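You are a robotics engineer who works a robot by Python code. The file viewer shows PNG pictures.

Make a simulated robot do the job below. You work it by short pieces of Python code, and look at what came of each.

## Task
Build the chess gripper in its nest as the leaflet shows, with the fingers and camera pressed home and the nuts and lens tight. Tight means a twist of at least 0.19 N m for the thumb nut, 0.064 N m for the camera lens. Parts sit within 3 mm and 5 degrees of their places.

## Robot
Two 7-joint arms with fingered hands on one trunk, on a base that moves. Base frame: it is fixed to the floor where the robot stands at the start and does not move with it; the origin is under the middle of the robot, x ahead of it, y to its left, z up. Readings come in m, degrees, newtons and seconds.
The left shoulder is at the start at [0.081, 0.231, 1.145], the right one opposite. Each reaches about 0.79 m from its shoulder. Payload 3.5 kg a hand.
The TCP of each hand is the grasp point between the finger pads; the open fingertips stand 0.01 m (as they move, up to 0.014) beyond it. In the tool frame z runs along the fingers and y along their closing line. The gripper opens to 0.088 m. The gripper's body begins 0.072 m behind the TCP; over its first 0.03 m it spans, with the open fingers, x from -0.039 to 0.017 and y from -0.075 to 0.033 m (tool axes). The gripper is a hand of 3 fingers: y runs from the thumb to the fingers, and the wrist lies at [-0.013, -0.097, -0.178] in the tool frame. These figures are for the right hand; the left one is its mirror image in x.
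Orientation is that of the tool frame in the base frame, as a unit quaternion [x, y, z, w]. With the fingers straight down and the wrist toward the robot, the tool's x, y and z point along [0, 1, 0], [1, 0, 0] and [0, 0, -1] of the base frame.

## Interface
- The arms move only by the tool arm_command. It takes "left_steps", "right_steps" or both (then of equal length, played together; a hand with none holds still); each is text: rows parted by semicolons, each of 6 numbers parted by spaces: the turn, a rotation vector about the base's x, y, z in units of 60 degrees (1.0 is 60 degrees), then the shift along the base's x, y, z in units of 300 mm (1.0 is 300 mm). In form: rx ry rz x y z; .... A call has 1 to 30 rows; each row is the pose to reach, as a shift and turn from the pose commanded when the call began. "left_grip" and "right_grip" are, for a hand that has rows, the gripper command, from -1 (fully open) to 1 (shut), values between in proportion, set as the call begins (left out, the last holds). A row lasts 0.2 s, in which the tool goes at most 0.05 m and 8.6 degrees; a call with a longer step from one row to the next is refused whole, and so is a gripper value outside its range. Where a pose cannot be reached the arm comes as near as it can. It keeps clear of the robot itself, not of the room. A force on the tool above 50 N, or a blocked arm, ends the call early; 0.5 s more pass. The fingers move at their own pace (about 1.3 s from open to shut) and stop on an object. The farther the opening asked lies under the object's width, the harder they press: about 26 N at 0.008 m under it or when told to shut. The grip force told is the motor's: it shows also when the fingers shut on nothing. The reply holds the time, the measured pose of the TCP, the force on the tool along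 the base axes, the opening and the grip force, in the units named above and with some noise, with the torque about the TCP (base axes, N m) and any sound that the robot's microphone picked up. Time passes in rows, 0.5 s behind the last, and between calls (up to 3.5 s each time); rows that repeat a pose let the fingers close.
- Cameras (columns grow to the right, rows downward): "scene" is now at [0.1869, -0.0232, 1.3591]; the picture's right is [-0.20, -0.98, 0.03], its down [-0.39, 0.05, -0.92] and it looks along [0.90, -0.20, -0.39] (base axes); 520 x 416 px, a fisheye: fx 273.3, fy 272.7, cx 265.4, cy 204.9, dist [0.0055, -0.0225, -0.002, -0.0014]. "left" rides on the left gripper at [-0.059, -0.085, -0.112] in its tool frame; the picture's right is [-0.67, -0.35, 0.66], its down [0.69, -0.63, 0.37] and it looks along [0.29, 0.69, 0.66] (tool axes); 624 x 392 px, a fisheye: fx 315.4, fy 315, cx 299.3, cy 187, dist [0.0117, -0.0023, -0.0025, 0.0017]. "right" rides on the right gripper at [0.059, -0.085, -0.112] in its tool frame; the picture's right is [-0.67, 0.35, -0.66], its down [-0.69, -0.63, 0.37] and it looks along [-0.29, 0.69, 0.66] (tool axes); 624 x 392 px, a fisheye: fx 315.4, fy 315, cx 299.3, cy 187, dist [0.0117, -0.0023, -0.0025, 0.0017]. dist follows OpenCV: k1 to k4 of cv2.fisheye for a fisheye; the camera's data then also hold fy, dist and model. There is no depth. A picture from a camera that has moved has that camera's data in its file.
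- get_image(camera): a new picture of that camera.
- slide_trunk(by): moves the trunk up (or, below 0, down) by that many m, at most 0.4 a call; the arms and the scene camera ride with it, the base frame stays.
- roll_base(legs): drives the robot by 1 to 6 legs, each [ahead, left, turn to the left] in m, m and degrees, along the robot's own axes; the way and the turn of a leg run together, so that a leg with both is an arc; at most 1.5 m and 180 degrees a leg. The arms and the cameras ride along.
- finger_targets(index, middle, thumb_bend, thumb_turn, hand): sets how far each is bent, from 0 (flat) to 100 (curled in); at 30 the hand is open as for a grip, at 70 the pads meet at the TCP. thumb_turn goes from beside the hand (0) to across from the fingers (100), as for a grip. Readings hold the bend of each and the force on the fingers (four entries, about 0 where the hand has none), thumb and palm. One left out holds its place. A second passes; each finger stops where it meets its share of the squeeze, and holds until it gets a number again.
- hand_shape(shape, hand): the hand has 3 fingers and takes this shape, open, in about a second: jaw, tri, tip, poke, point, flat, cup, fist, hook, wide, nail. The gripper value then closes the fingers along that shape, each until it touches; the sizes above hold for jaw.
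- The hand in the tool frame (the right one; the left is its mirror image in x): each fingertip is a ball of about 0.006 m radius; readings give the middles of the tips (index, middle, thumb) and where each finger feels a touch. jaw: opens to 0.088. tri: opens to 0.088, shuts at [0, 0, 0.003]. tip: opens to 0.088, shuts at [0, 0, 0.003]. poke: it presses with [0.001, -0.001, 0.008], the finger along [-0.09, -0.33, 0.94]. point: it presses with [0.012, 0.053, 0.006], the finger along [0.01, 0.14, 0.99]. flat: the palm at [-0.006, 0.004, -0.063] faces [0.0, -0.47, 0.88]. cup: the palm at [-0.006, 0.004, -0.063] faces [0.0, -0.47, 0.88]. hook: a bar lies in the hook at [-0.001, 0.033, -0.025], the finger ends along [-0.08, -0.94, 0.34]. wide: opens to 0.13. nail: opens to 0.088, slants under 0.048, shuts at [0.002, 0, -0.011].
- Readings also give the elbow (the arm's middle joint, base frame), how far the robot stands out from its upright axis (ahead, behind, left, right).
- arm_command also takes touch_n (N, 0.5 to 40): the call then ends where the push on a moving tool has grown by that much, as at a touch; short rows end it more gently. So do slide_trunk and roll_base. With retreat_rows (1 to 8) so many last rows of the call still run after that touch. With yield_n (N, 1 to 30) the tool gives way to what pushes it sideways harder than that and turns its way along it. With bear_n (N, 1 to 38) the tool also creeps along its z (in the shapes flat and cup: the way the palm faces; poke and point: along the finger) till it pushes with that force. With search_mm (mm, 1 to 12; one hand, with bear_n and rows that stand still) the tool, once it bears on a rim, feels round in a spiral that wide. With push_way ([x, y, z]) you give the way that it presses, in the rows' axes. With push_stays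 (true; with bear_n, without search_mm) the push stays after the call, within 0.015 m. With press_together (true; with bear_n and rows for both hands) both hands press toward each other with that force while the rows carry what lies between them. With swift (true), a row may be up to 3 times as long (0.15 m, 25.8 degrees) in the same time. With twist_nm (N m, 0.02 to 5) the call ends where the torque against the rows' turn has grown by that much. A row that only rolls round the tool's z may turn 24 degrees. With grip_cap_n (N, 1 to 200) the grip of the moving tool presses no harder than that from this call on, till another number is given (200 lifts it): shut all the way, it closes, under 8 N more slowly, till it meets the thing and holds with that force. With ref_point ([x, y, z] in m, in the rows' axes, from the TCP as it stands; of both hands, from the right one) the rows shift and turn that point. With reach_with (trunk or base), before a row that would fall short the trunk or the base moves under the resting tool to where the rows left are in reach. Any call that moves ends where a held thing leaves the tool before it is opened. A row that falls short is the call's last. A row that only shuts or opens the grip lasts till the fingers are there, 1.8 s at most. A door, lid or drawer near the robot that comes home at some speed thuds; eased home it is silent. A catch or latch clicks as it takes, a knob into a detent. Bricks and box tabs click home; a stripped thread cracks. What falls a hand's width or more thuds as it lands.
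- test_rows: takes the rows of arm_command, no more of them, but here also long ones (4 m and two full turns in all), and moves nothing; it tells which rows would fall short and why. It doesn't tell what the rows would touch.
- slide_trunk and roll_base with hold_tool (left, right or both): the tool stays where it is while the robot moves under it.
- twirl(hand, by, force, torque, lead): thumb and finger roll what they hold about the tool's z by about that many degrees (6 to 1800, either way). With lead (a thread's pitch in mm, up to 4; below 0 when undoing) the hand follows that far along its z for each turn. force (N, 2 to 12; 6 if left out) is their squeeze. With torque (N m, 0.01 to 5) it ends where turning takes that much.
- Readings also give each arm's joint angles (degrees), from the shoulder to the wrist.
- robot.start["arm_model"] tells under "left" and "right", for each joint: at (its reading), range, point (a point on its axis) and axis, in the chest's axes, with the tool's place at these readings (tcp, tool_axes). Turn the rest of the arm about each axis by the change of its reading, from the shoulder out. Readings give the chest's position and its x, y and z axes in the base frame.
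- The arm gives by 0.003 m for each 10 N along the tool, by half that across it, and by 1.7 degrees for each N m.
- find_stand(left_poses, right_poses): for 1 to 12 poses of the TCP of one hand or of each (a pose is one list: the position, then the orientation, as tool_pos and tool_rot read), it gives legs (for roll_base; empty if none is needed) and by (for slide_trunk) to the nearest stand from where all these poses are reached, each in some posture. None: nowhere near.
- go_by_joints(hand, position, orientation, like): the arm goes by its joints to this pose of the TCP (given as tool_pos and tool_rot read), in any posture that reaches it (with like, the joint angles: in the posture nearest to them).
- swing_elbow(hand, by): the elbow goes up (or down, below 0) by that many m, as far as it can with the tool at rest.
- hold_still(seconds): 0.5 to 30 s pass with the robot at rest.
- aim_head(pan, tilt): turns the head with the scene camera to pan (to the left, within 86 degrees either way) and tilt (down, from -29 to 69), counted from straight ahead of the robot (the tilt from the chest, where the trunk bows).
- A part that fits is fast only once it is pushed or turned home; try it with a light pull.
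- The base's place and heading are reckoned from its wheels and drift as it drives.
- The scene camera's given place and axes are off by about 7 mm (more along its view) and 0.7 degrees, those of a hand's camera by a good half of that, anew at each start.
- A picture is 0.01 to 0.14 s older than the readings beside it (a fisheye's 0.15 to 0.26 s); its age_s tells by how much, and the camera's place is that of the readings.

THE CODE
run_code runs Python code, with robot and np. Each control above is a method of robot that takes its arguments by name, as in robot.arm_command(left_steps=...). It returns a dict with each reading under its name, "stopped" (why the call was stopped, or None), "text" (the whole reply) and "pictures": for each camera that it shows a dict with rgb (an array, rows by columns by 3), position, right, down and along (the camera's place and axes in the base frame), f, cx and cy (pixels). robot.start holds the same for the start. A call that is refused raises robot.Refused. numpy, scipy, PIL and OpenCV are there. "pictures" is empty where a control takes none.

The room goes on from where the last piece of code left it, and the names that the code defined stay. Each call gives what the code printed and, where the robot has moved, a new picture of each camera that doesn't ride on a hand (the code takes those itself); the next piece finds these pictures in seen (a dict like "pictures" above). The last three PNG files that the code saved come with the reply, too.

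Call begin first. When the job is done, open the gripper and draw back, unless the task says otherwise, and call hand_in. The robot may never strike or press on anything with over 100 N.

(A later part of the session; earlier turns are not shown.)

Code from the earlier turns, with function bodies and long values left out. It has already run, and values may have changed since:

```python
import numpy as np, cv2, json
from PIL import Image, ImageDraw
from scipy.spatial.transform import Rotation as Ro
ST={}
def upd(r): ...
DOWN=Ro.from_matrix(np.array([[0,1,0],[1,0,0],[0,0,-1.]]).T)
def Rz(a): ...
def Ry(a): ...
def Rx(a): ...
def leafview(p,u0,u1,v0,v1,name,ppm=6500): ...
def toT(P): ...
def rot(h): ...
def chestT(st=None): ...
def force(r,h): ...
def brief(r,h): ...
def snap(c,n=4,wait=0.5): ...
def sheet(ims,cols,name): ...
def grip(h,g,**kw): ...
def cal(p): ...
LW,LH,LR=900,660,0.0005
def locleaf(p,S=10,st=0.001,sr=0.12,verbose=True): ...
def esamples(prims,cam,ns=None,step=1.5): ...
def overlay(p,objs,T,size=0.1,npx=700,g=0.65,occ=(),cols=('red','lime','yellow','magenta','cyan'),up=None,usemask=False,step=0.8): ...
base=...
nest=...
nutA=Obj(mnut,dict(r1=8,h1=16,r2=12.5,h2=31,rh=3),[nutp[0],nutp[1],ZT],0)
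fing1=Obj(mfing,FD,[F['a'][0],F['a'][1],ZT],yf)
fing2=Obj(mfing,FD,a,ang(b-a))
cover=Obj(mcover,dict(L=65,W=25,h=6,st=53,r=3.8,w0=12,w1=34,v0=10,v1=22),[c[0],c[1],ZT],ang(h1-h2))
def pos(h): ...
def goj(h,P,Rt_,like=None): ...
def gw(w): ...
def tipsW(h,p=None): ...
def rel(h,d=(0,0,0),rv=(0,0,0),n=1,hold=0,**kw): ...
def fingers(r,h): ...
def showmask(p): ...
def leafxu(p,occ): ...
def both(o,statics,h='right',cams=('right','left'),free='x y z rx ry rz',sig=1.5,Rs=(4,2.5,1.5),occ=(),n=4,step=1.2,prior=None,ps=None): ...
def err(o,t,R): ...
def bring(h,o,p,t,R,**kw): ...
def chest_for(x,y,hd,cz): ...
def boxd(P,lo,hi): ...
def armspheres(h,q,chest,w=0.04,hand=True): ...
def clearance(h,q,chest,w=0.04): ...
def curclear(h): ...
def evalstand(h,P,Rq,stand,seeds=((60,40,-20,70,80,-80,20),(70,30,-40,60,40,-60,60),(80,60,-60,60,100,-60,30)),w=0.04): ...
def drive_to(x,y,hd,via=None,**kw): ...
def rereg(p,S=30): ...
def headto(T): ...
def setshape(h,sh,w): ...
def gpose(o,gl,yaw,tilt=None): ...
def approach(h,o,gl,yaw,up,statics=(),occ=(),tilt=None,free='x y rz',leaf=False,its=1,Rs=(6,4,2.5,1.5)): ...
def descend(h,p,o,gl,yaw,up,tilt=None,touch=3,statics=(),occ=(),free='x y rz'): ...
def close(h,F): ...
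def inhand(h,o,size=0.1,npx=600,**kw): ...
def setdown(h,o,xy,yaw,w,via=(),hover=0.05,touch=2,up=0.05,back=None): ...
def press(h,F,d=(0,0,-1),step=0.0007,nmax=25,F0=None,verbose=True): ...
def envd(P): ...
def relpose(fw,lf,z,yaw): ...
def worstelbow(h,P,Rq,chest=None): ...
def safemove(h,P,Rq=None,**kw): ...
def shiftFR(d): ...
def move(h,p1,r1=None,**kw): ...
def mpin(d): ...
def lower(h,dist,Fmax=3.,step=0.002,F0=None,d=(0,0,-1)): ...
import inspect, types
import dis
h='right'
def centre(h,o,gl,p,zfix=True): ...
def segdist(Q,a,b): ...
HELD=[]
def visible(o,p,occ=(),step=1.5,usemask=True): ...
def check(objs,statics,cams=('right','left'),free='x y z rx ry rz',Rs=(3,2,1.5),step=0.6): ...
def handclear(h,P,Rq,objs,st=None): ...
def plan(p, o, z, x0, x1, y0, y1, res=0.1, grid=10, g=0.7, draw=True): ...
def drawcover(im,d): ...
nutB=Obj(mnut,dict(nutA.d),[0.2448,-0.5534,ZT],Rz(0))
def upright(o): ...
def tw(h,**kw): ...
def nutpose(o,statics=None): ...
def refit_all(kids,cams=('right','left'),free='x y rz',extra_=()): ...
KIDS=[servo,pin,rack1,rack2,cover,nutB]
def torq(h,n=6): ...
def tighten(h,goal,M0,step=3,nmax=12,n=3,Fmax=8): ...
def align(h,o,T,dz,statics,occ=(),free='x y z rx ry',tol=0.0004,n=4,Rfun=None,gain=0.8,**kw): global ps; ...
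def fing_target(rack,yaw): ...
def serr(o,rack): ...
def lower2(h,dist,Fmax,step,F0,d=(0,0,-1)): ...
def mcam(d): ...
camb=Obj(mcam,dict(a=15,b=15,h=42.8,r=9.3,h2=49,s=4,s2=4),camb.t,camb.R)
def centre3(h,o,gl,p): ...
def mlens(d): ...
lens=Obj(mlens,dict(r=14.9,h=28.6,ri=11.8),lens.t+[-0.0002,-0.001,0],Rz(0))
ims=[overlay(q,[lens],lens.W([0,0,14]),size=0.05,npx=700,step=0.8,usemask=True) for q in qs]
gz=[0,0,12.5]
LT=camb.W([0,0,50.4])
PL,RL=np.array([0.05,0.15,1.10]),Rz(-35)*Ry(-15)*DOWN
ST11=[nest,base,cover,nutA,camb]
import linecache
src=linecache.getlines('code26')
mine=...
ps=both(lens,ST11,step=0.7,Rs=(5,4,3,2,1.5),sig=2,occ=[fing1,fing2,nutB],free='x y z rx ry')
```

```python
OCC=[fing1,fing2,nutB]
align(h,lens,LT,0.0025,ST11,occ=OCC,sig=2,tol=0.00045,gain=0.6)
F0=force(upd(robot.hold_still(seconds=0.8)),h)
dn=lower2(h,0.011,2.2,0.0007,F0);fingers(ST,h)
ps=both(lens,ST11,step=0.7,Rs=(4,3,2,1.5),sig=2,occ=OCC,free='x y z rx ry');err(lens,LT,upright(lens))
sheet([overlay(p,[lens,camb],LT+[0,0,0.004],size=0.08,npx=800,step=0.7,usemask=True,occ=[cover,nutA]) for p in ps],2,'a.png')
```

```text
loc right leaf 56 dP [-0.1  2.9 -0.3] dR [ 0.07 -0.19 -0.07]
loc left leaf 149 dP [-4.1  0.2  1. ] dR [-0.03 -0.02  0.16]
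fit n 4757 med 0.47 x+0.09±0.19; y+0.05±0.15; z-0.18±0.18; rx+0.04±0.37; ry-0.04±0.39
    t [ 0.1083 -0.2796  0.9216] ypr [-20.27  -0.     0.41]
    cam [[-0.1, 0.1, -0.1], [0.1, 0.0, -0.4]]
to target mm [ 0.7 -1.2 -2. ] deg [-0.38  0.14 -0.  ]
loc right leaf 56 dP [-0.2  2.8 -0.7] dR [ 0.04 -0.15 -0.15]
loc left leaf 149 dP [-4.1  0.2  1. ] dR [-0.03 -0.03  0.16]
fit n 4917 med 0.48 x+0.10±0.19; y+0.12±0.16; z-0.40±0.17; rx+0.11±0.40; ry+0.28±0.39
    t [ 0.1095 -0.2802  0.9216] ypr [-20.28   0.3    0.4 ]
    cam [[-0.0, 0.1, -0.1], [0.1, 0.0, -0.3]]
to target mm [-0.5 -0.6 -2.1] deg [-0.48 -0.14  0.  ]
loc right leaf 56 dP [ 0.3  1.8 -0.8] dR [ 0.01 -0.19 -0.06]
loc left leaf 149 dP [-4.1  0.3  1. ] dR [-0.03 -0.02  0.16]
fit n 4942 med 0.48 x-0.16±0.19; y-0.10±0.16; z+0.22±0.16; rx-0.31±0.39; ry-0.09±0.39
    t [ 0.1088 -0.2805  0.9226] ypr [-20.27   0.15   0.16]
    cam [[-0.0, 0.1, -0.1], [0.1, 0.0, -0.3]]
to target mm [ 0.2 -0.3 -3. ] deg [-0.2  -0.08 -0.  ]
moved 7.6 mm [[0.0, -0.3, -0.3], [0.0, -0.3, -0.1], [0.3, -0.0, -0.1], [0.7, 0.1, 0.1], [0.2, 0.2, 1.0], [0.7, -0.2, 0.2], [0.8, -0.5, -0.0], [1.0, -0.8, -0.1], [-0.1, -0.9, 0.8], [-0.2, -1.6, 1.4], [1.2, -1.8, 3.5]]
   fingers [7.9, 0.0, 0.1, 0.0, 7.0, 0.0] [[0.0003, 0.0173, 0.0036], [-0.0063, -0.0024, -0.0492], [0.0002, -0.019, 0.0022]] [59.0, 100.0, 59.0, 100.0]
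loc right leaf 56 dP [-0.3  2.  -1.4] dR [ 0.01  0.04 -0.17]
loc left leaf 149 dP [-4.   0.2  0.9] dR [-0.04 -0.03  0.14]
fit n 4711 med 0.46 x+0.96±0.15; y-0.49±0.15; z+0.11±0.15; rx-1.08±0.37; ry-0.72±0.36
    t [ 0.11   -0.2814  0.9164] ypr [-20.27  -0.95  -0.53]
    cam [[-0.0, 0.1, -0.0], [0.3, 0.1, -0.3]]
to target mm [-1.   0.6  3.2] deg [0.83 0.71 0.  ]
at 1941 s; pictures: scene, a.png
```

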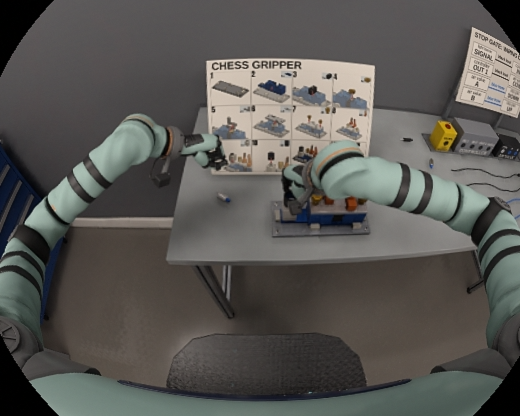

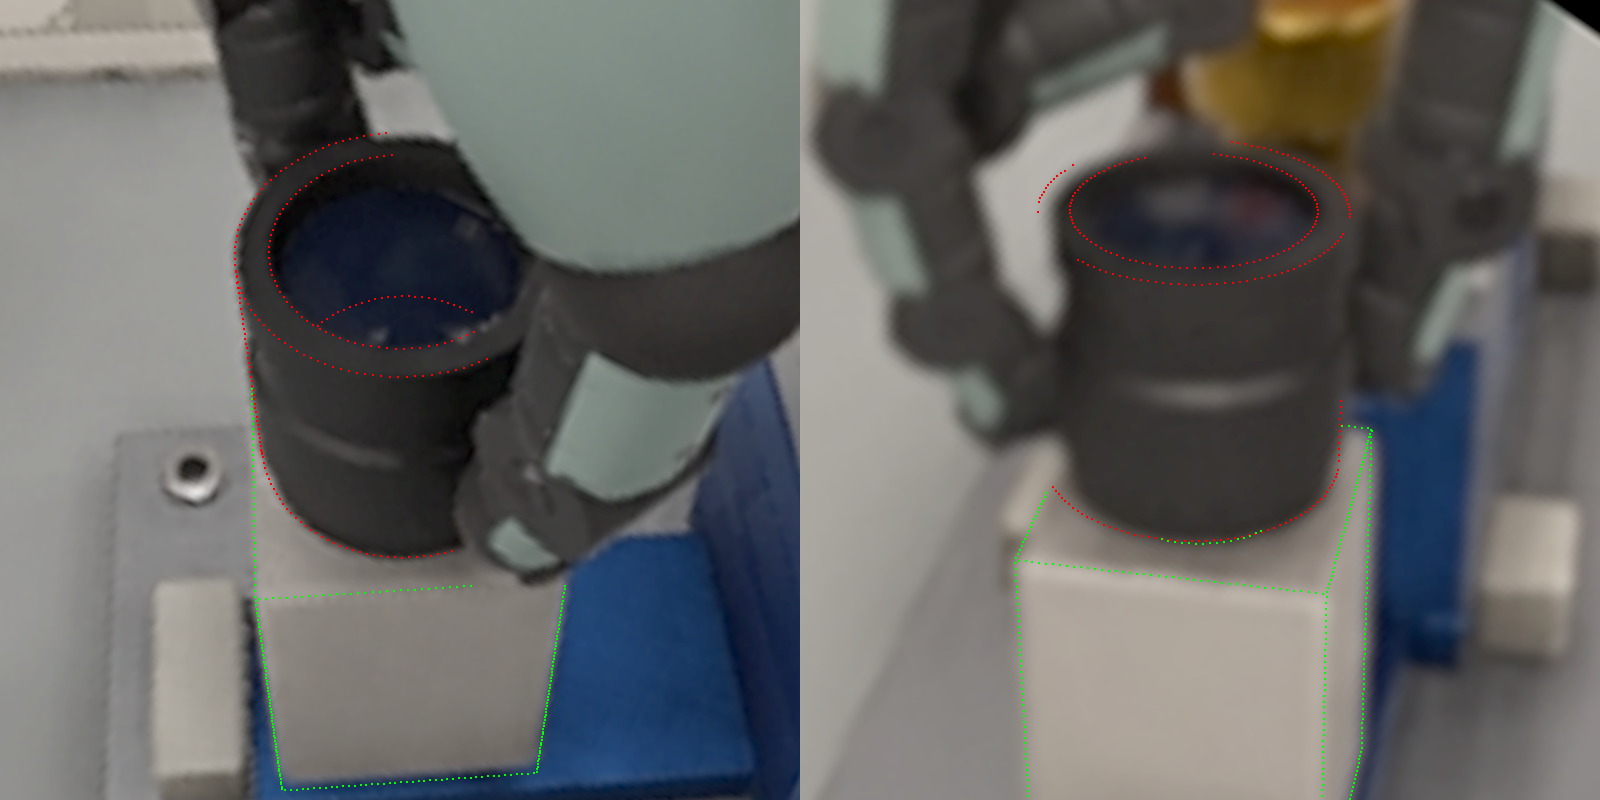

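```python
rel(h,[0.0002,-0.0005,0.0004],n=1)
r=tw(h,by=180,force=3,lead=1.0)
def lenspose():
    lens.R=Rz(0)
    ps=check([lens],ST11,free='x y z rx ry',Rs=(3,2,1.5),step=0.7);print('lens in camera',np.round(camb.L(lens.t),2),'top',np.round(camb.L(lens.W([0,0,28.4])),2),'tips',np.round(lens.L(tipsW(h,ps[0])),1).tolist());return ps
ps=lenspose()
sheet([overlay(p,[lens,camb],LT+[0,0,0.004],size=0.08,npx=800,step=0.7,usemask=True,occ=[cover,nutA]) for p in ps],2,'a.png')
```

```text
r t 1954.2 pos [ 0.1115 -0.2845  0.929 ] ypr [25.   0.2  2.7] F [ 0.1 -0.5 -1.4] M [ 0.01 -0.01  0.01] w 0.0263 ff 0.1 q [55, 43, -59, 115, 62, -84, 80] stop None
    > stops so far: 1
    > fingers rolled: 180.0
    > strokes: 6
   fingers [0.0, 0.0, 0.1, 0.2, 0.0, 0.0] [[0.0083, 0.0211, 0.004], [-0.0071, -0.0023, -0.0428], [-0.0074, -0.021, 0.0026]] [56.0, 96.0, 61.0, 100.0]
loc right leaf 55 dP [ 1.5  4.2 -0.3] dR [ 0.06 -0.11 -0.03]
loc left leaf 149 dP [-4.   0.2  1. ] dR [-0.02 -0.01  0.16]
fit n 4683 med 0.51 x-0.28±0.15; y+0.01±0.14; z-0.54±0.13; rx-0.66±0.36; ry-0.77±0.39
    t [ 0.1097 -0.2814  0.9158] ypr [ 0.   -0.77 -0.66]
    cam [[-0.0, 0.1, -0.1], [0.5, 0.0, -0.6]]
lens in camera [-0.74  0.57 46.7 ] top [-0.11  0.27 75.09] tips [[21.1, 8.0, 8.2], [3.1, -11.5, 51.1], [-19.7, -10.9, 8.9]]
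at 1955 s; pictures: scene, a.png
```

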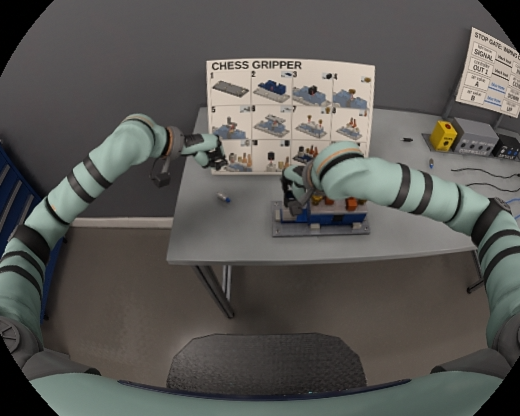

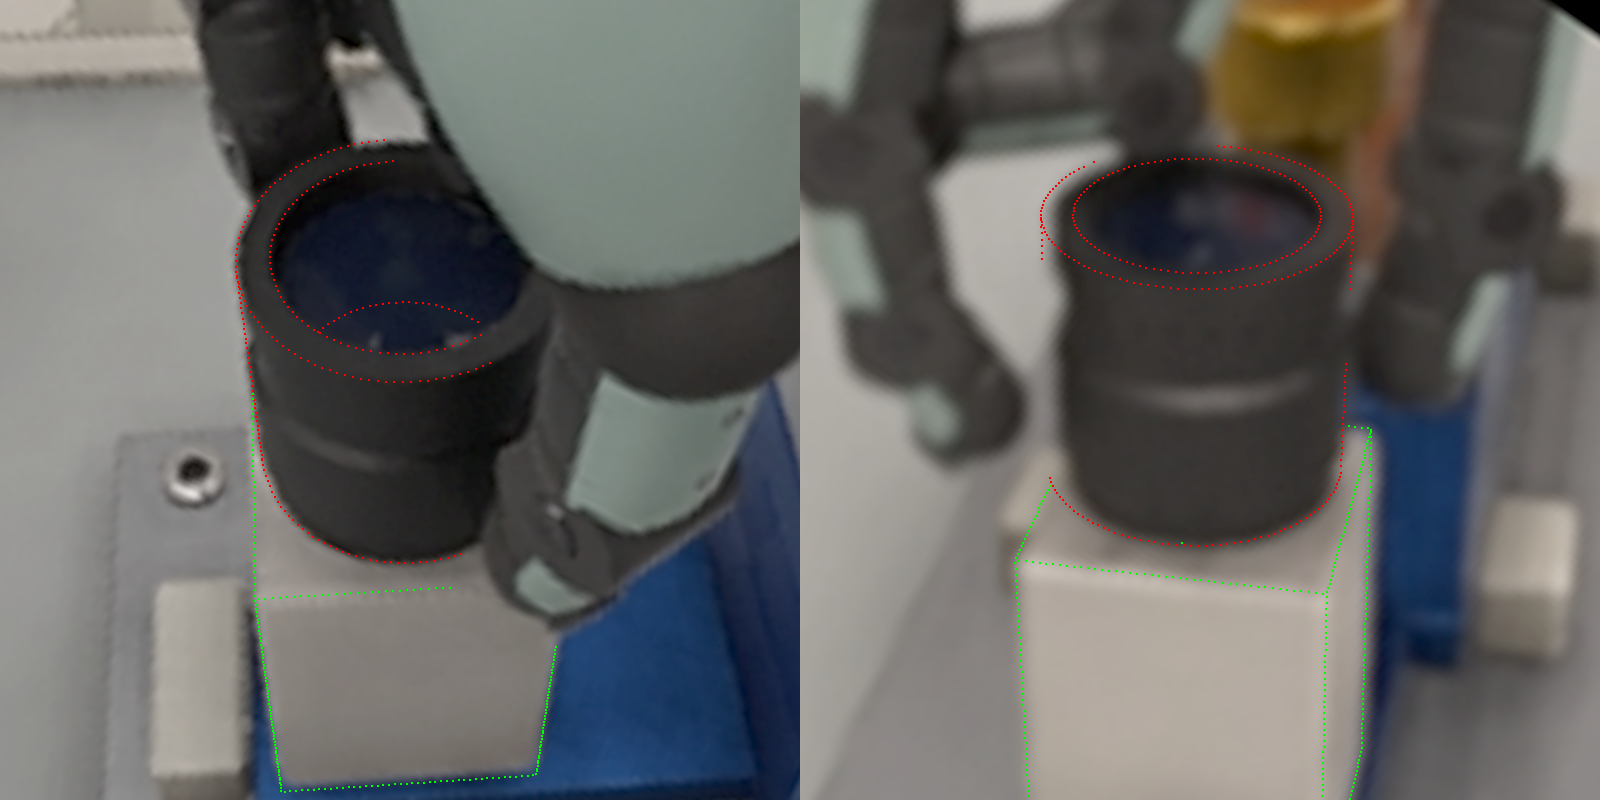

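```python
rel(h,[-0.0005,0.0012,0.0025],n=2,hold=1)
r=tw(h,by=800,force=3,lead=1.0)
ps=lenspose()
sheet([overlay(p,[lens,camb],LT+[0,0,0.004],size=0.08,npx=700,step=0.7,usemask=True,occ=[cover,nutA]) for p in ps],2,'a.png')
```

```text
r t 1992.2 pos [ 0.1124 -0.283   0.93  ] ypr [25.   0.3  2.8] F [-0.7 -0.4  0. ] M [-0.01  0.01  0.03] w 0.0351 ff 0.0 q [56, 43, -59, 115, 63, -85, 80] stop it turns too hard, or the strokes slip, at about 0.12 N m
    > stops so far: 1
    > fingers rolled: 631.0
    > strokes: 17
   fingers [0.0, 0.0, 0.1, 0.0, 0.0, 0.0] [[-0.0012, 0.0245, 0.0028], [-0.0061, -0.0019, -0.0391], [0.0009, -0.0252, 0.0024]] [53.0, 92.0, 53.0, 100.0]
loc right leaf 56 dP [-0.4  2.3  0.5] dR [-0.06 -0.02 -0.  ]
loc left leaf 149 dP [-4.5  0.3  1.5] dR [0.03 0.05 0.21]
fit n 4478 med 0.6 x-1.09±0.15; y+0.52±0.15; z-0.83±0.15; rx-0.71±0.35; ry-0.39±0.34
    t [ 0.1086 -0.2809  0.915 ] ypr [ 0.   -0.39 -0.71]
    cam [[0.1, 0.1, 0.1], [0.2, -0.3, -0.0]]
lens in camera [ 0.34  0.04 45.86] top [ 0.78 -0.28 74.25] tips [[23.6, 8.7, 11.4], [3.7, -10.6, 53.9], [-20.2, -11.5, 12.5]]
at 1993 s; pictures: scene, a.png
```

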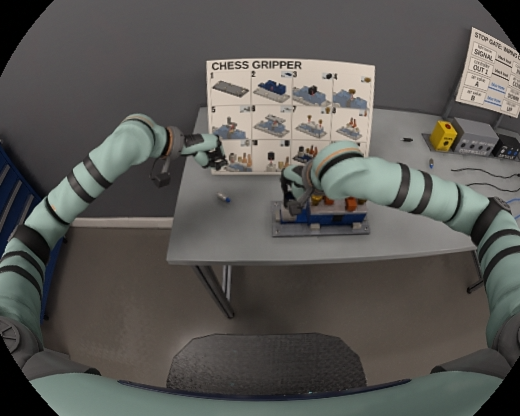

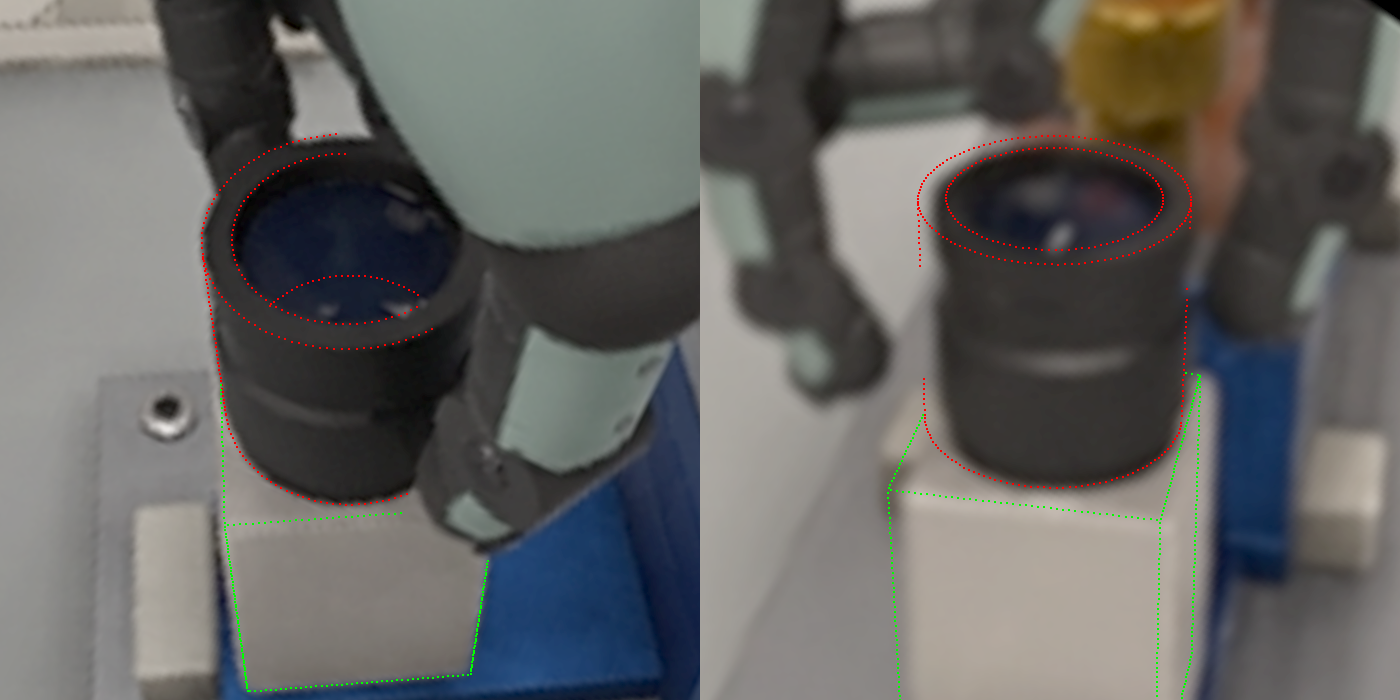

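```python
grip(h,gw(0.046),grip_cap_n=200);HELD[:]=[]
r=rel(h,[0,0.002,0.045],n=9,touch_n=4);brief(r,h)
if lens not in KIDS: KIDS.append(lens)
ps=refit_all(KIDS)
ps=check([camb,lens],[nest,base,cover,nutA],Rs=(4,3,2,1.5));print('camera in base',np.round(base.L(camb.t),2),'lens in camera',np.round(camb.L(lens.t),2),np.round(camb.L(lens.W([0,0,28.4])),2))
sheet([overlay(p,[lens,camb],LT+[0,0,-0.004],size=0.10,npx=800,step=0.7,usemask=True,occ=[cover,nutA]) for p in ps],2,'a.png')
```

```text
r t 1996.4 pos [ 0.1115 -0.2806  0.9741] ypr [25.1  0.3  2.8] F [ 0.2 -0.5  0. ] M [ 0.03 -0.01  0.02] w 0.0445 ff 0.1 q [61, 45, -57, 118, 71, -90, 83] stop None
    > stops so far: 1
loc right leaf 59 dP [-0.6  2.6 -0.3] dR [ 0.02 -0.16 -0.04]
loc left leaf 149 dP [-4.6  0.4  1.6] dR [0.04 0.05 0.21]
fit n 3263 med 0.38 x-0.90±0.12; y+0.61±0.10; rz+0.18±0.07
    t [ 0.1084 -0.3878  0.9092] ypr [-89.85   0.     0.  ]
    cam [[-0.1, 0.1, -0.2], [0.2, 0.0, -0.1]]
base in nest [-0.37 -0.41 48.65] [-0.19  0.    0.  ]
loc right leaf 59 dP [-0.7  2.7 -0.6] dR [ 0.02 -0.23 -0.06]
loc left leaf 149 dP [-4.5  0.4  1.5] dR [0.03 0.05 0.2 ]
fit n 6944 med 0.41 x-0.47±0.12; y+2.84±0.26; z+1.40±0.17; rx+4.20±0.35; ry-0.32±0.25; rz-0.36±0.28; x+1.36±0.13; y-0.22±0.16; z-0.29±0.13; rx+0.50±0.39; ry-2.87±0.37; rz+0.05±5.00
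    t [ 0.1069 -0.2774  0.8705] ypr [179.72  -0.18  -4.15]
    t [ 0.1087 -0.2805  0.9147] ypr [ 0.21 -3.26 -0.22]
    cam [[-0.1, 0.1, -0.1], [0.5, -0.0, -0.1]]
camera in base [-110.39   -1.23  -38.68] lens in camera [-1.76 -0.15 44.29] [-0.05 -2.29 72.55]
at 1998 s; pictures: scene, a.png
```

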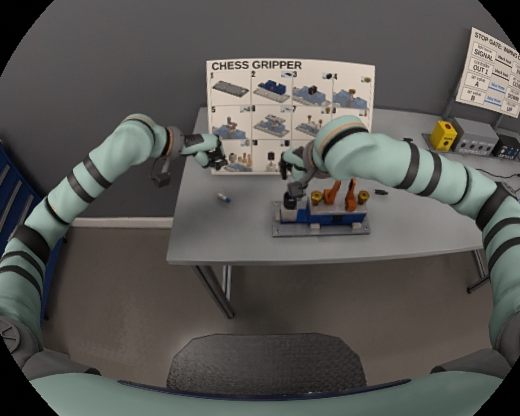

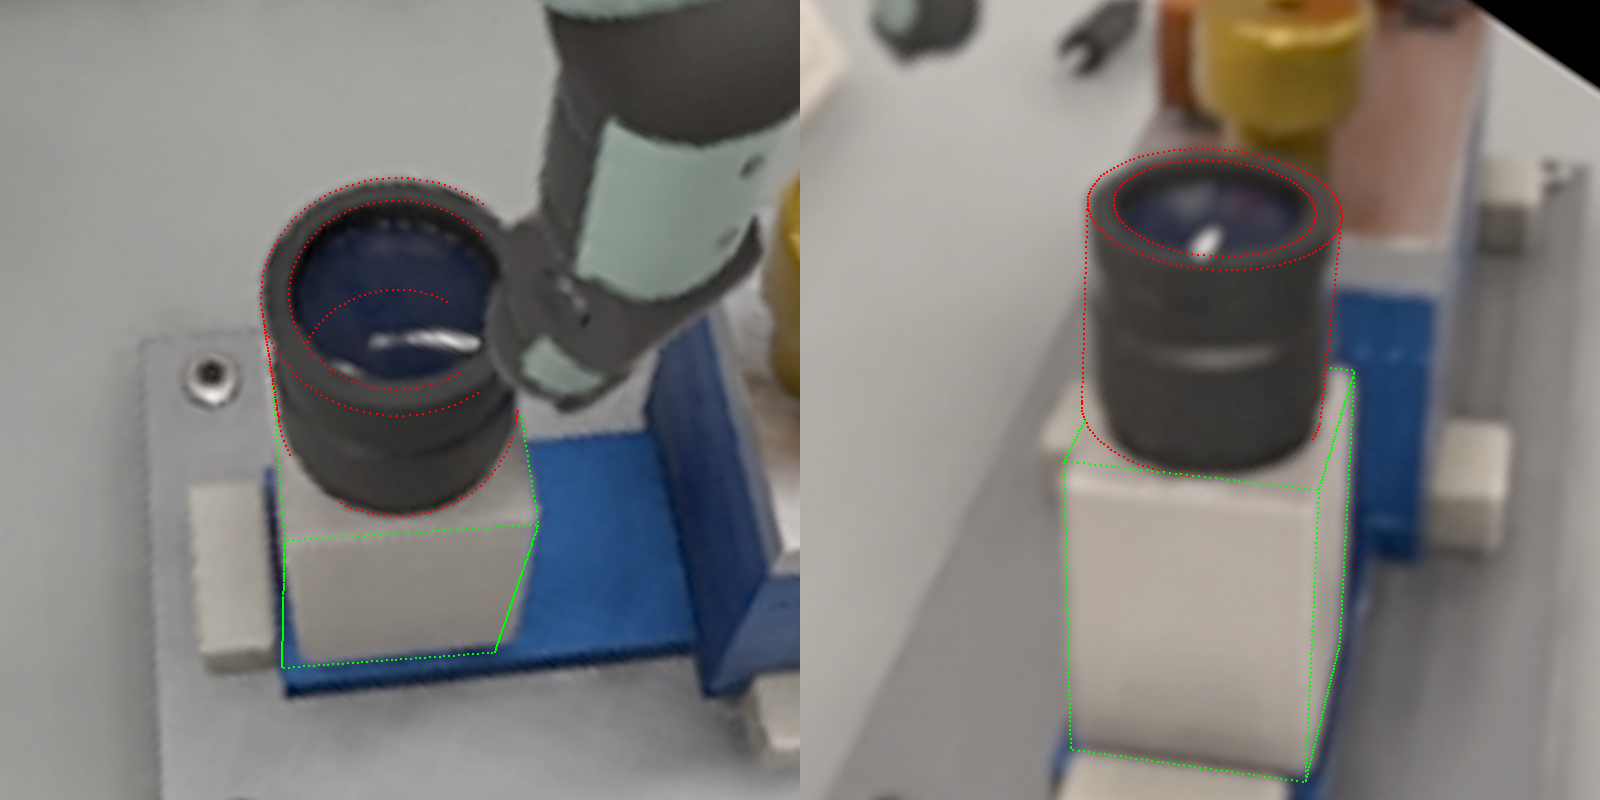

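```python
camb.t=base.W([-107.7,-0.3,-40.3]);camb.R=Rz(base.ypr()[0]-90);lens.t=camb.W([0,0,45.8]);lens.R=Rz(0)
move(h,[0.14,-0.27,1.02],Rz(10)*DOWN,step=0.015,astep=4,quiet=True)
move('left',[0.14,-0.03,1.02],Rz(-50)*Ry(-15)*DOWN,step=0.02,astep=4,quiet=True)
safemove(h,[0.215,-0.36,1.03],Rz(-5)*Ry(-12)*DOWN)
safemove(h,[0.225,-0.375,0.985],Rz(-5)*Ry(-12)*DOWN)
p=locleaf(cal(snap(h,12)),S=14)
leafview(p,0.48,0.78,0.68,1.0,'a.png',ppm=9000)
```

```text
right [ 0.217 -0.36   1.03 ] q [  68.   48.  -57.  109.   64. -102.  106.] elbow [-0.04 -0.62  1.15] worst (0.09, 'leaf', 'knuckle')
right [ 0.225 -0.375  0.985] q [ 63.  49. -58. 106.  55. -94. 103.] elbow [-0.05 -0.63  1.13] worst (0.059, 'leaf', 'knuckle')
loc n 108 med 0.04 rot [ 0.03 -0.07  0.03] t [-2.4  2.   0.2]
at 2007 s; pictures: scene, a.png
```

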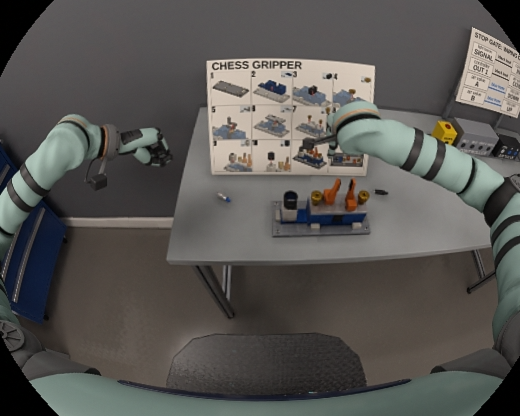

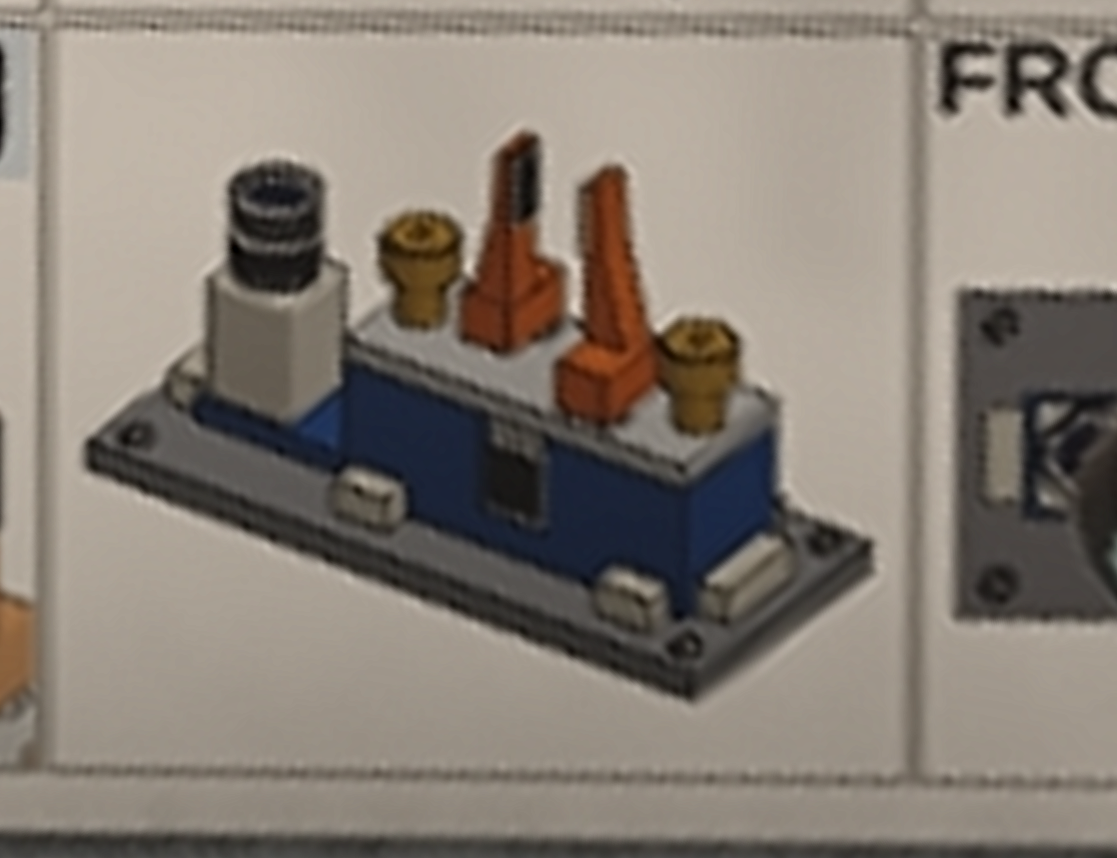

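```python
from scipy.optimize import least_squares
imL=Image.open('a.png').convert('RGB');nd=nest.d
Xs=[nest.W([-nd['x0'],-nd['hw'],0]),nest.W([nd['x1'],-nd['hw'],0]),nest.W([nd['x1'],nd['hw'],0]),nest.W([nd['x1'],-nd['hw'],-10]),nest.W([-nd['x0'],-nd['hw'],-10]),
    nest.W([-nd['sx0'],-nd['sy'],3]),nest.W([nd['sx1'],-nd['sy'],3]),nest.W([nd['sx1'],nd['sy'],3]),
    base.W([64.7,-24.8,7.9]),base.W([64.7,24.8,7.9]),base.W([-52.8,0,37.3]),base.W([52.8,0,37.3]),
    base.W([-107.8+15.4,-15.4,-40.4+43.5]),base.W([-107.8-15.4,-15.4,3.1]),base.W([-107.8+15.4,15.4,3.1]),base.W([-107.8+15.4,-15.4,-40.4])]
Us=[(88,440),(692,676),(875,545),(692,702),(88,466),(136,434),(684,644),(824,538),(690,466),(778,402),(421,231),(700,339),(291,308),(207,274),(348,268),(291,422)]
Xs=base.L(np.array(Xs));Us=np.array(Us,float)
def pj(x,X):
    Q=Ro.from_rotvec(x[:3]).apply(X);w=1+x[6]*Q[...,2]/1000
    return np.stack([x[3]*Q[...,0]/w+x[4],x[3]*Q[...,1]/w+x[5]],-1)
x0=np.r_[(Rx(120)*Rz(-35)).as_rotvec(),3.2,550,400,0]
sol=least_squares(lambda x:(pj(x,Xs)-Us).ravel(),x0,loss='soft_l1',f_scale=2);xs=sol.x;print(xs,np.round(sol.fun.reshape(-1,2),1).tolist())
big=imL.resize((imL.width*3//2,imL.height*3//2),Image.BICUBIC);dr=ImageDraw.Draw(big)
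camdir=Ro.from_rotvec(xs[:3]).inv().apply([0,0,-1]);camW=base.W(camdir*1500)
for o,col in ((lens,'red'),(camb,'lime'),(fing1,'cyan'),(fing2,'cyan'),(nutA,'magenta'),(nutB,'magenta'),(cover,'yellow')):
    E=o.W(esamples(o.prims(),o.L(camW),step=1.5)[0])
    for u in pj(xs,base.L(E))*1.5: dr.ellipse([u[0]-.8,u[1]-.8,u[0]+.8,u[1]+.8],fill=col)
big.crop((200,130,1300,830)).save('b.png')
for z in (43.5,45.8): print(z,pj(xs,base.L(camb.W([0,0,z+28.4]))))
```

```text
[  2.0356   0.6699  -0.3641   3.2592 560.0777 388.9814   0.0647] [[0.9, -0.5], [0.2, -1.4], [-3.6, 0.1], [-0.1, 0.3], [0.8, 1.2], [0.5, -3.9], [1.6, -0.2], [5.4, 2.1], [-6.8, 1.4], [0.5, -2.5], [1.2, 0.4], [0.4, 0.3], [-3.0, -1.1], [0.5, 1.5], [-0.5, -2.8], [-3.7, 5.4]]
43.5 [277.6683 191.7752]
45.8 [277.7064 185.3859]
at 2007 s; pictures: b.png
```

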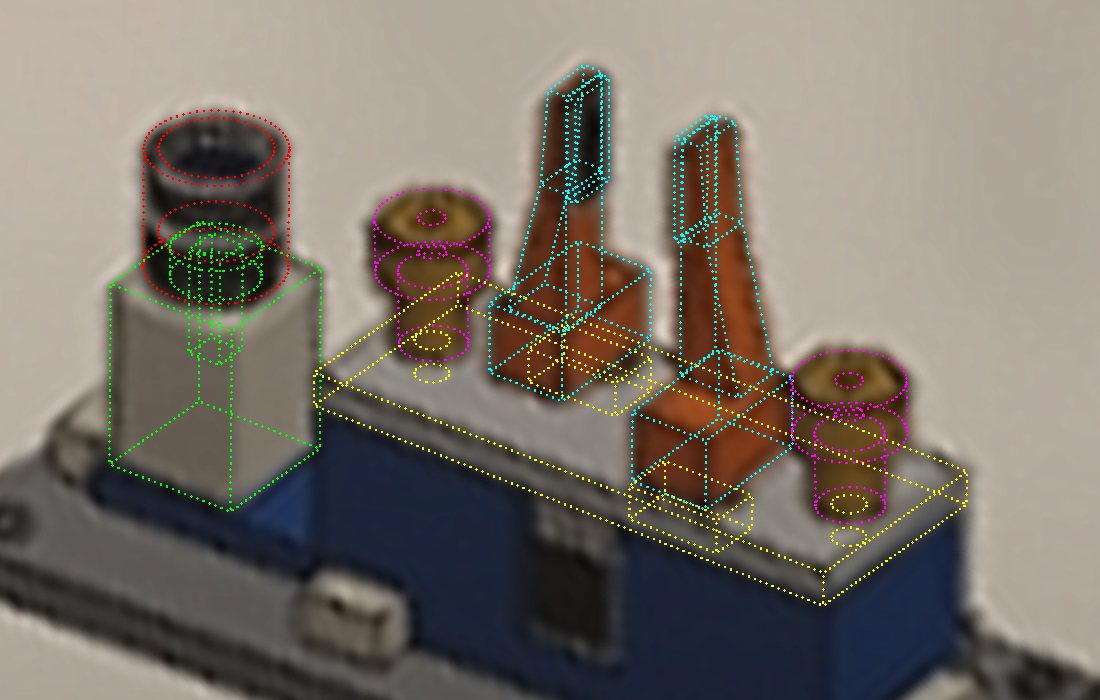

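```python
print(pos('right'), pos('left'))
print(lens.__dict__.keys() if hasattr(lens,'__dict__') else lens)
print(LT, gz)
```

```text
[ 0.2254 -0.3753  0.9853] [ 0.1399 -0.0293  1.022 ]
dict_keys(['fn', 'd', 't', 'R', 'rel'])
[ 0.109  -0.2808  0.9195] [0, 0, 12.5]
at 2007 s; pictures: none, as the robot has not moved
```

```python
print(lens.t, lens.R.as_rotvec(degrees=True) if hasattr(lens.R,'as_rotvec') else lens.R, lens.d, lens.W(gz))
print(camb.t, camb.d)
print(ST['right_shape'],ST['left_shape'])
```

```text
[ 0.1078 -0.2801  0.9147] [0. 0. 0.] {'r': np.float64(14.925456260786437), 'h': np.float64(28.362811885246046), 'ri': np.float64(11.862429652064218)} [ 0.1078 -0.2801  0.9272]
[ 0.1078 -0.2801  0.8689] {'a': 15.45, 'b': 15.45, 'h': np.float64(43.45950351664608), 'r': np.float64(9.424425616437752), 'h2': np.float64(50.38393588996668), 's': np.float64(3.8891499302735584), 's2': np.float64(3.910821120577998)}
tip fist
at 2007 s; pictures: none, as the robot has not moved
```

```python
h='right'
r=move(h,np.array([0.215,-0.365,1.04]),rot(h));brief(r,h)
r=move(h,np.array([0.108,-0.280,1.04]),Rz(30)*DOWN);brief(r,h)
print(handclear(h,np.array([0.1078,-0.2801,0.930]),Rz(30)*DOWN,[fing1,fing2,nutA,cover,camb,lens]))
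print(ST['right_fingertips'])
```

```text
r t 2008.0 pos [ 0.2147 -0.3645  1.04  ] ypr [ -5.  -12.1   0. ] F [1.  0.3 0.3] M [0.02 0.   0.  ] w 0.0445 ff 0.1 q [67, 49, -54, 110, 64, -102, 105] stop None
    > stops so far: 1
   err mm [-0.3  0.5 -0. ] deg 0.19
r t 2008.0 pos [ 0.2147 -0.3645  1.04  ] ypr [ -5.  -12.1   0. ] F [1.  0.3 0.3] M [0.02 0.   0.  ] w 0.0445 ff 0.1 q [67, 49, -54, 110, 64, -102, 105] stop None
    > stops so far: 1
r t 2010.0 pos [ 0.1079 -0.2799  1.039 ] ypr [30.   0.4 -0.3] F [-0.   1.   0.9] M [ 0.02 -0.01  0.01] w 0.0445 ff 0.0 q [70, 48, -55, 120, 83, -94, 81] stop None
    > stops so far: 1
   err mm [-0.1  0.1 -1. ] deg 0.47
r t 2010.0 pos [ 0.1079 -0.2799  1.039 ] ypr [30.   0.4 -0.3] F [-0.   1.   0.9] M [ 0.02 -0.01  0.01] w 0.0445 ff 0.0 q [70, 48, -55, 120, 83, -94, 81] stop None
    > stops so far: 1
[np.float64(47.5), np.float64(71.4), np.float64(27.9), np.float64(22.0), np.float64(9.3), np.float64(4.4)]
[[-0.0002, 0.0288, 0.0027], [-0.0068, -0.0029, -0.0401], [-0.0002, -0.0303, 0.0024]]
at 2010 s; pictures: scene
```

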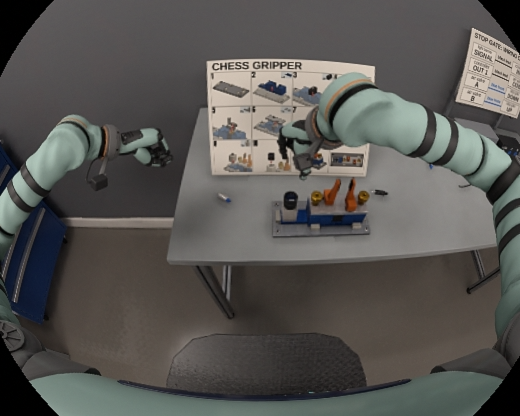

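```python
r=safemove('left',np.array([0.175,-0.13,0.965]),Rz(-58)*Ry(-15)*DOWN);brief(r,'left')
r=move(h,np.array([0.1078,-0.2801,0.975]),Rz(30)*DOWN);brief(r,h)
ps=lenspose()
ims=[overlay(p,[lens,camb],lens.W([0,0,5]),size=0.12,npx=700,occ=ST11) for p in ps]
sheet(ims,2,'a.png')
```

```text
left [ 0.176 -0.129  0.965] q [ 46.  49. -40. 102.  88. -58.   4.] elbow [-0.1   0.2   1.07] worst (0.107, 'leaf', 'knuckle')
Traceback (most recent call last):
  File "code220", line 1, in <module>
    r=safemove('left',np.array([0.175,-0.13,0.965]),Rz(-58)*Ry(-15)*DOWN);brief(r,'left')
                                                                          ~~~~~^^^^^^^^^^
  File "code17", line 40, in brief
    print(h[0],'t',r.get('time_s'),'pos',np.round(pos(h),4),'ypr',ypr(h),'F',np.round(force(r,h),1),'M',np.round(FRr().inv().apply(r[h+'_moment']),2),'w',r[h+'_gripper_width'],'ff',r[h+'_finger_force'],'q',[int(x) for x in r[h+'_joint angles']],'stop',r['stopped'])
                   ^^^^^
AttributeError: 'NoneType' object has no attribute 'get'
at 2014 s; pictures: scene
```

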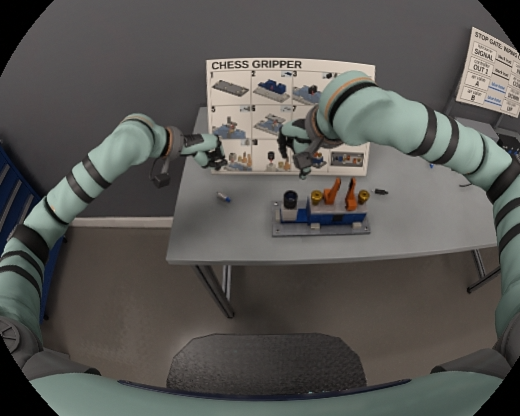

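```python
r=move(h,np.array([0.1078,-0.2801,0.975]),Rz(30)*DOWN)
ps=lenspose()
ims=[overlay(p,[lens,camb],lens.W([0,0,5]),size=0.12,npx=700,occ=ST11) for p in ps]
sheet(ims,2,'a.png')
```

```text
r t 2015.5 pos [ 0.1069 -0.2802  0.975 ] ypr [29.9 -0.2  0.2] F [ 0.1 -0.3 -0.1] M [-0.01 -0.03  0.01] w 0.0445 ff 0.0 q [62, 46, -58, 119, 71, -88, 78] stop None
    > stops so far: 1
   err mm [-0.9 -0.1 -0. ] deg 0.26
loc right leaf 55 dP [-1.3  2.  -0.9] dR [ 0.03 -0.12 -0.07]
loc left leaf 153 dP [-4.   1.7  1.5] dR [ 0.05 -0.08  0.16]
fit n 6042 med 0.47 x+0.99±0.14; y-0.52±0.15; z-0.27±0.12; rx-0.54±0.37; ry-2.86±0.41
    t [ 0.1088 -0.2806  0.9144] ypr [ 0.01 -2.86 -0.54]
    cam [[-0.0, 0.1, 0.0], [0.5, 0.1, -0.2]]
lens in camera [-0.99  0.52 45.53] top [ 0.43  0.25 73.89] tips [[25.9, 15.2, 57.5], [3.6, -6.9, 101.1], [-25.3, -14.3, 59.7]]
at 2016 s; pictures: scene, a.png
```

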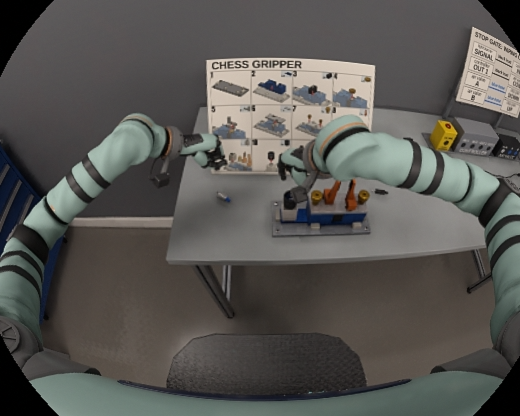

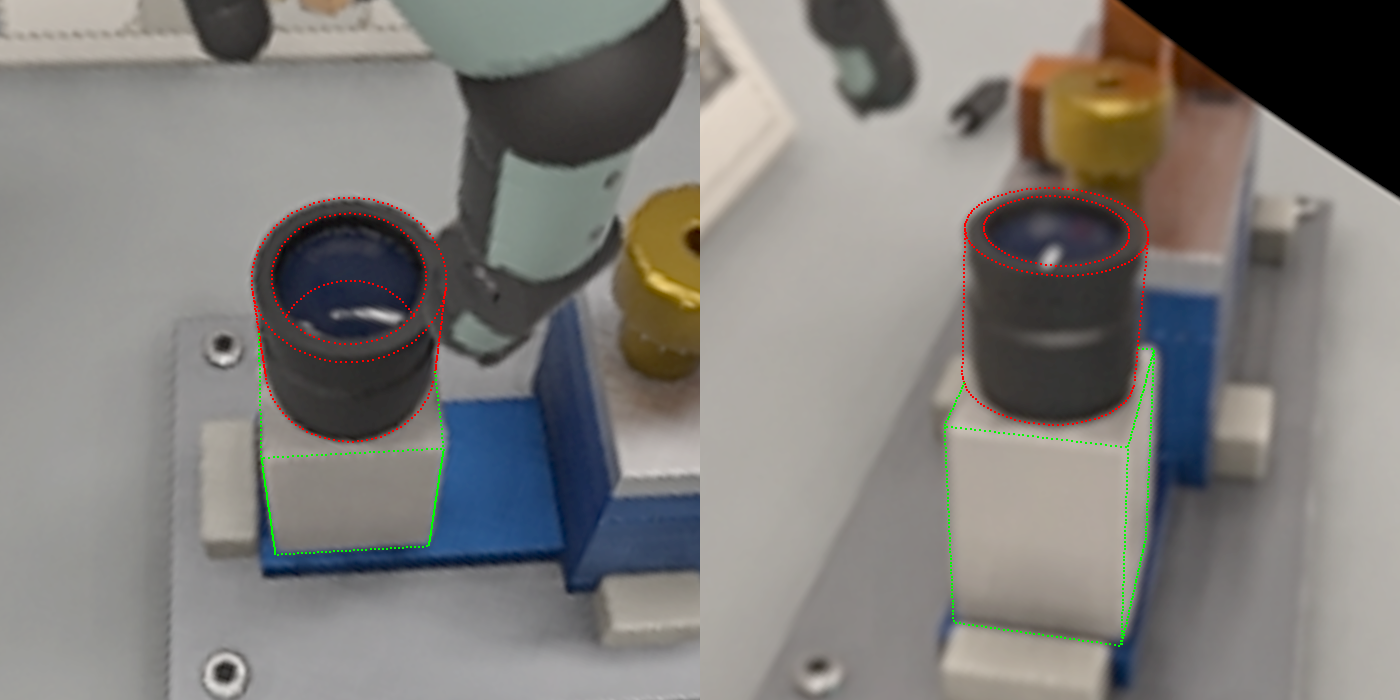

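```python
lens.R=Rz(0);lens.t=np.array([0.1082,-0.2803,0.9146])
T_=tipsW(h,ps[0]);mid=(T_[0]+T_[2])/2;d=lens.W([0,0,13])-mid;print(d)
r=rel(h,[d[0],d[1],0],n=1,hold=1)
r=rel(h,[0,0,d[2]],n=10,hold=1,touch_n=3);brief(r,h);fingers(r,h)
ps=lenspose()
ims=[overlay(p,[lens,camb],lens.W([0,0,5]),size=0.12,npx=700,occ=ST11) for p in ps]
sheet(ims,2,'a.png')
```

```text
[ 0.002  -0.0007 -0.0454]
r t 2019.5 pos [ 0.1112 -0.2814  0.931 ] ypr [29.9 -0.3  0.1] F [0.4 0.2 0.8] M [-0.02 -0.03 -0.02] w 0.0445 ff 0.1 q [57, 44, -60, 116, 63, -83, 75] stop None
    > stops so far: 1
   fingers [0.0, 0.1, 0.0, 0.0, 0.0, 0.0] [[-0.0002, 0.0288, 0.0027], [-0.0068, -0.0029, -0.0401], [-0.0002, -0.0303, 0.0024]] [49.0, 93.0, 51.0, 100.0]
loc right leaf 48 dP [-0.5  3.1 -1.3] dR [ 0.11 -0.08 -0.01]
loc left leaf 153 dP [-3.9  1.6  1.4] dR [ 0.03 -0.12  0.16]
fit n 4652 med 0.5 x+0.29±0.15; y-0.43±0.15; z-0.39±0.13; rx-0.64±0.37; ry-1.05±0.42
    t [ 0.1085 -0.2807  0.9142] ypr [ 0.01 -1.05 -0.64]
    cam [[-0.0, 0.0, -0.1], [0.4, 0.1, -0.3]]
lens in camera [-0.7   0.64 45.31] top [-0.18  0.32 73.7 ] tips [[26.8, 15.1, 13.7], [3.1, -7.1, 56.4], [-24.4, -14.5, 14.1]]
at 2021 s; pictures: scene, a.png
```

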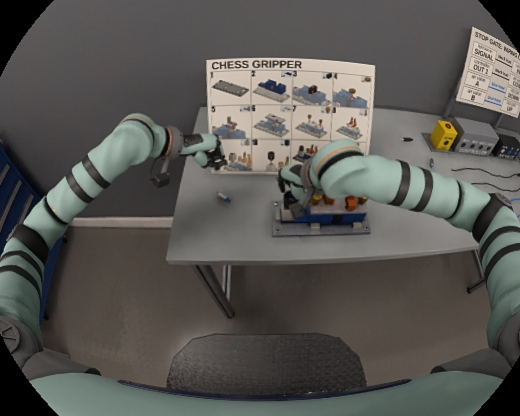

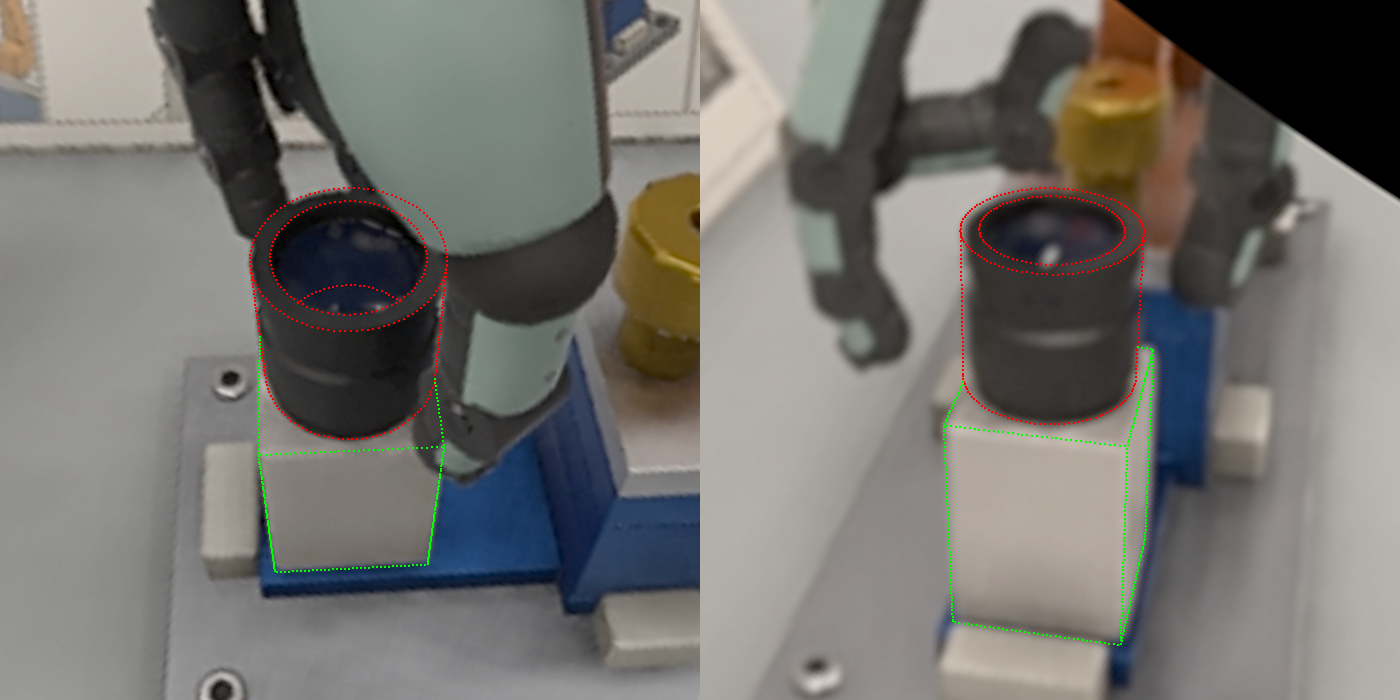

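```python
lens.R=Rz(0);lens.t=np.array([0.1082,-0.2804,0.9144])
centre(h,lens,[0,0,12.5],ps[0])
M0,s0,F0=torq(h,16);print('zero',M0,s0,F0)
r=close(h,10)
m,s,F=torq(h,10);print('closed',m-M0,s,F-F0)
```

```text
centre by mm [-1.2 -0.1 -1.2]
zero -0.00125 0.0035207716957129345 [-0.0483 -0.0592 -0.0719]
r t 2031.0 pos [ 0.1091 -0.2809  0.9294] ypr [29.9 -0.3  0.1] F [0.3 0.3 0. ] M [ 0.02 -0.04  0.03] w 0.025 ff 9.4 q [57, 44, -60, 116, 62, -83, 75] stop None
    > right_touch: [[-0.0004, 0.0145, 0.0031], -, [-0.0006, -0.0162, 0.002]]
    > stops so far: 1
   fingers [10.2, 0.0, 0.0, 0.0, 9.5, 0.1] [[-0.0005, 0.0174, 0.0027], [-0.0066, -0.0022, -0.0453], [-0.0003, -0.0195, 0.0018]] [59.0, 98.0, 58.0, 100.0]
closed 0.03125 0.0042163702135578395 [0.1844 1.1034 0.0509]
at 2036 s; pictures: scene
```

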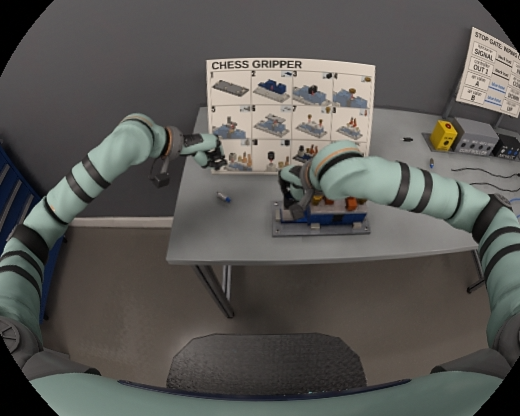

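```python
m=tighten(h,0.085,M0,step=1.5,nmax=12,n=5,Fmax=5)
print(torq(h,10)[0]-M0)
```

```text
1 deg  M 0.081 +-0.005 F [ 1.5  2.4 -0.1] w 0.025 [11.5  8.8] [-0.5 -1.4] []
3 deg  M 0.097 +-0.013 F [0.7 2.1 0.1] w 0.0245 [11.   9.4] [-0.5 -1.4] []
0.10525000000000001
at 2047 s; pictures: scene
```

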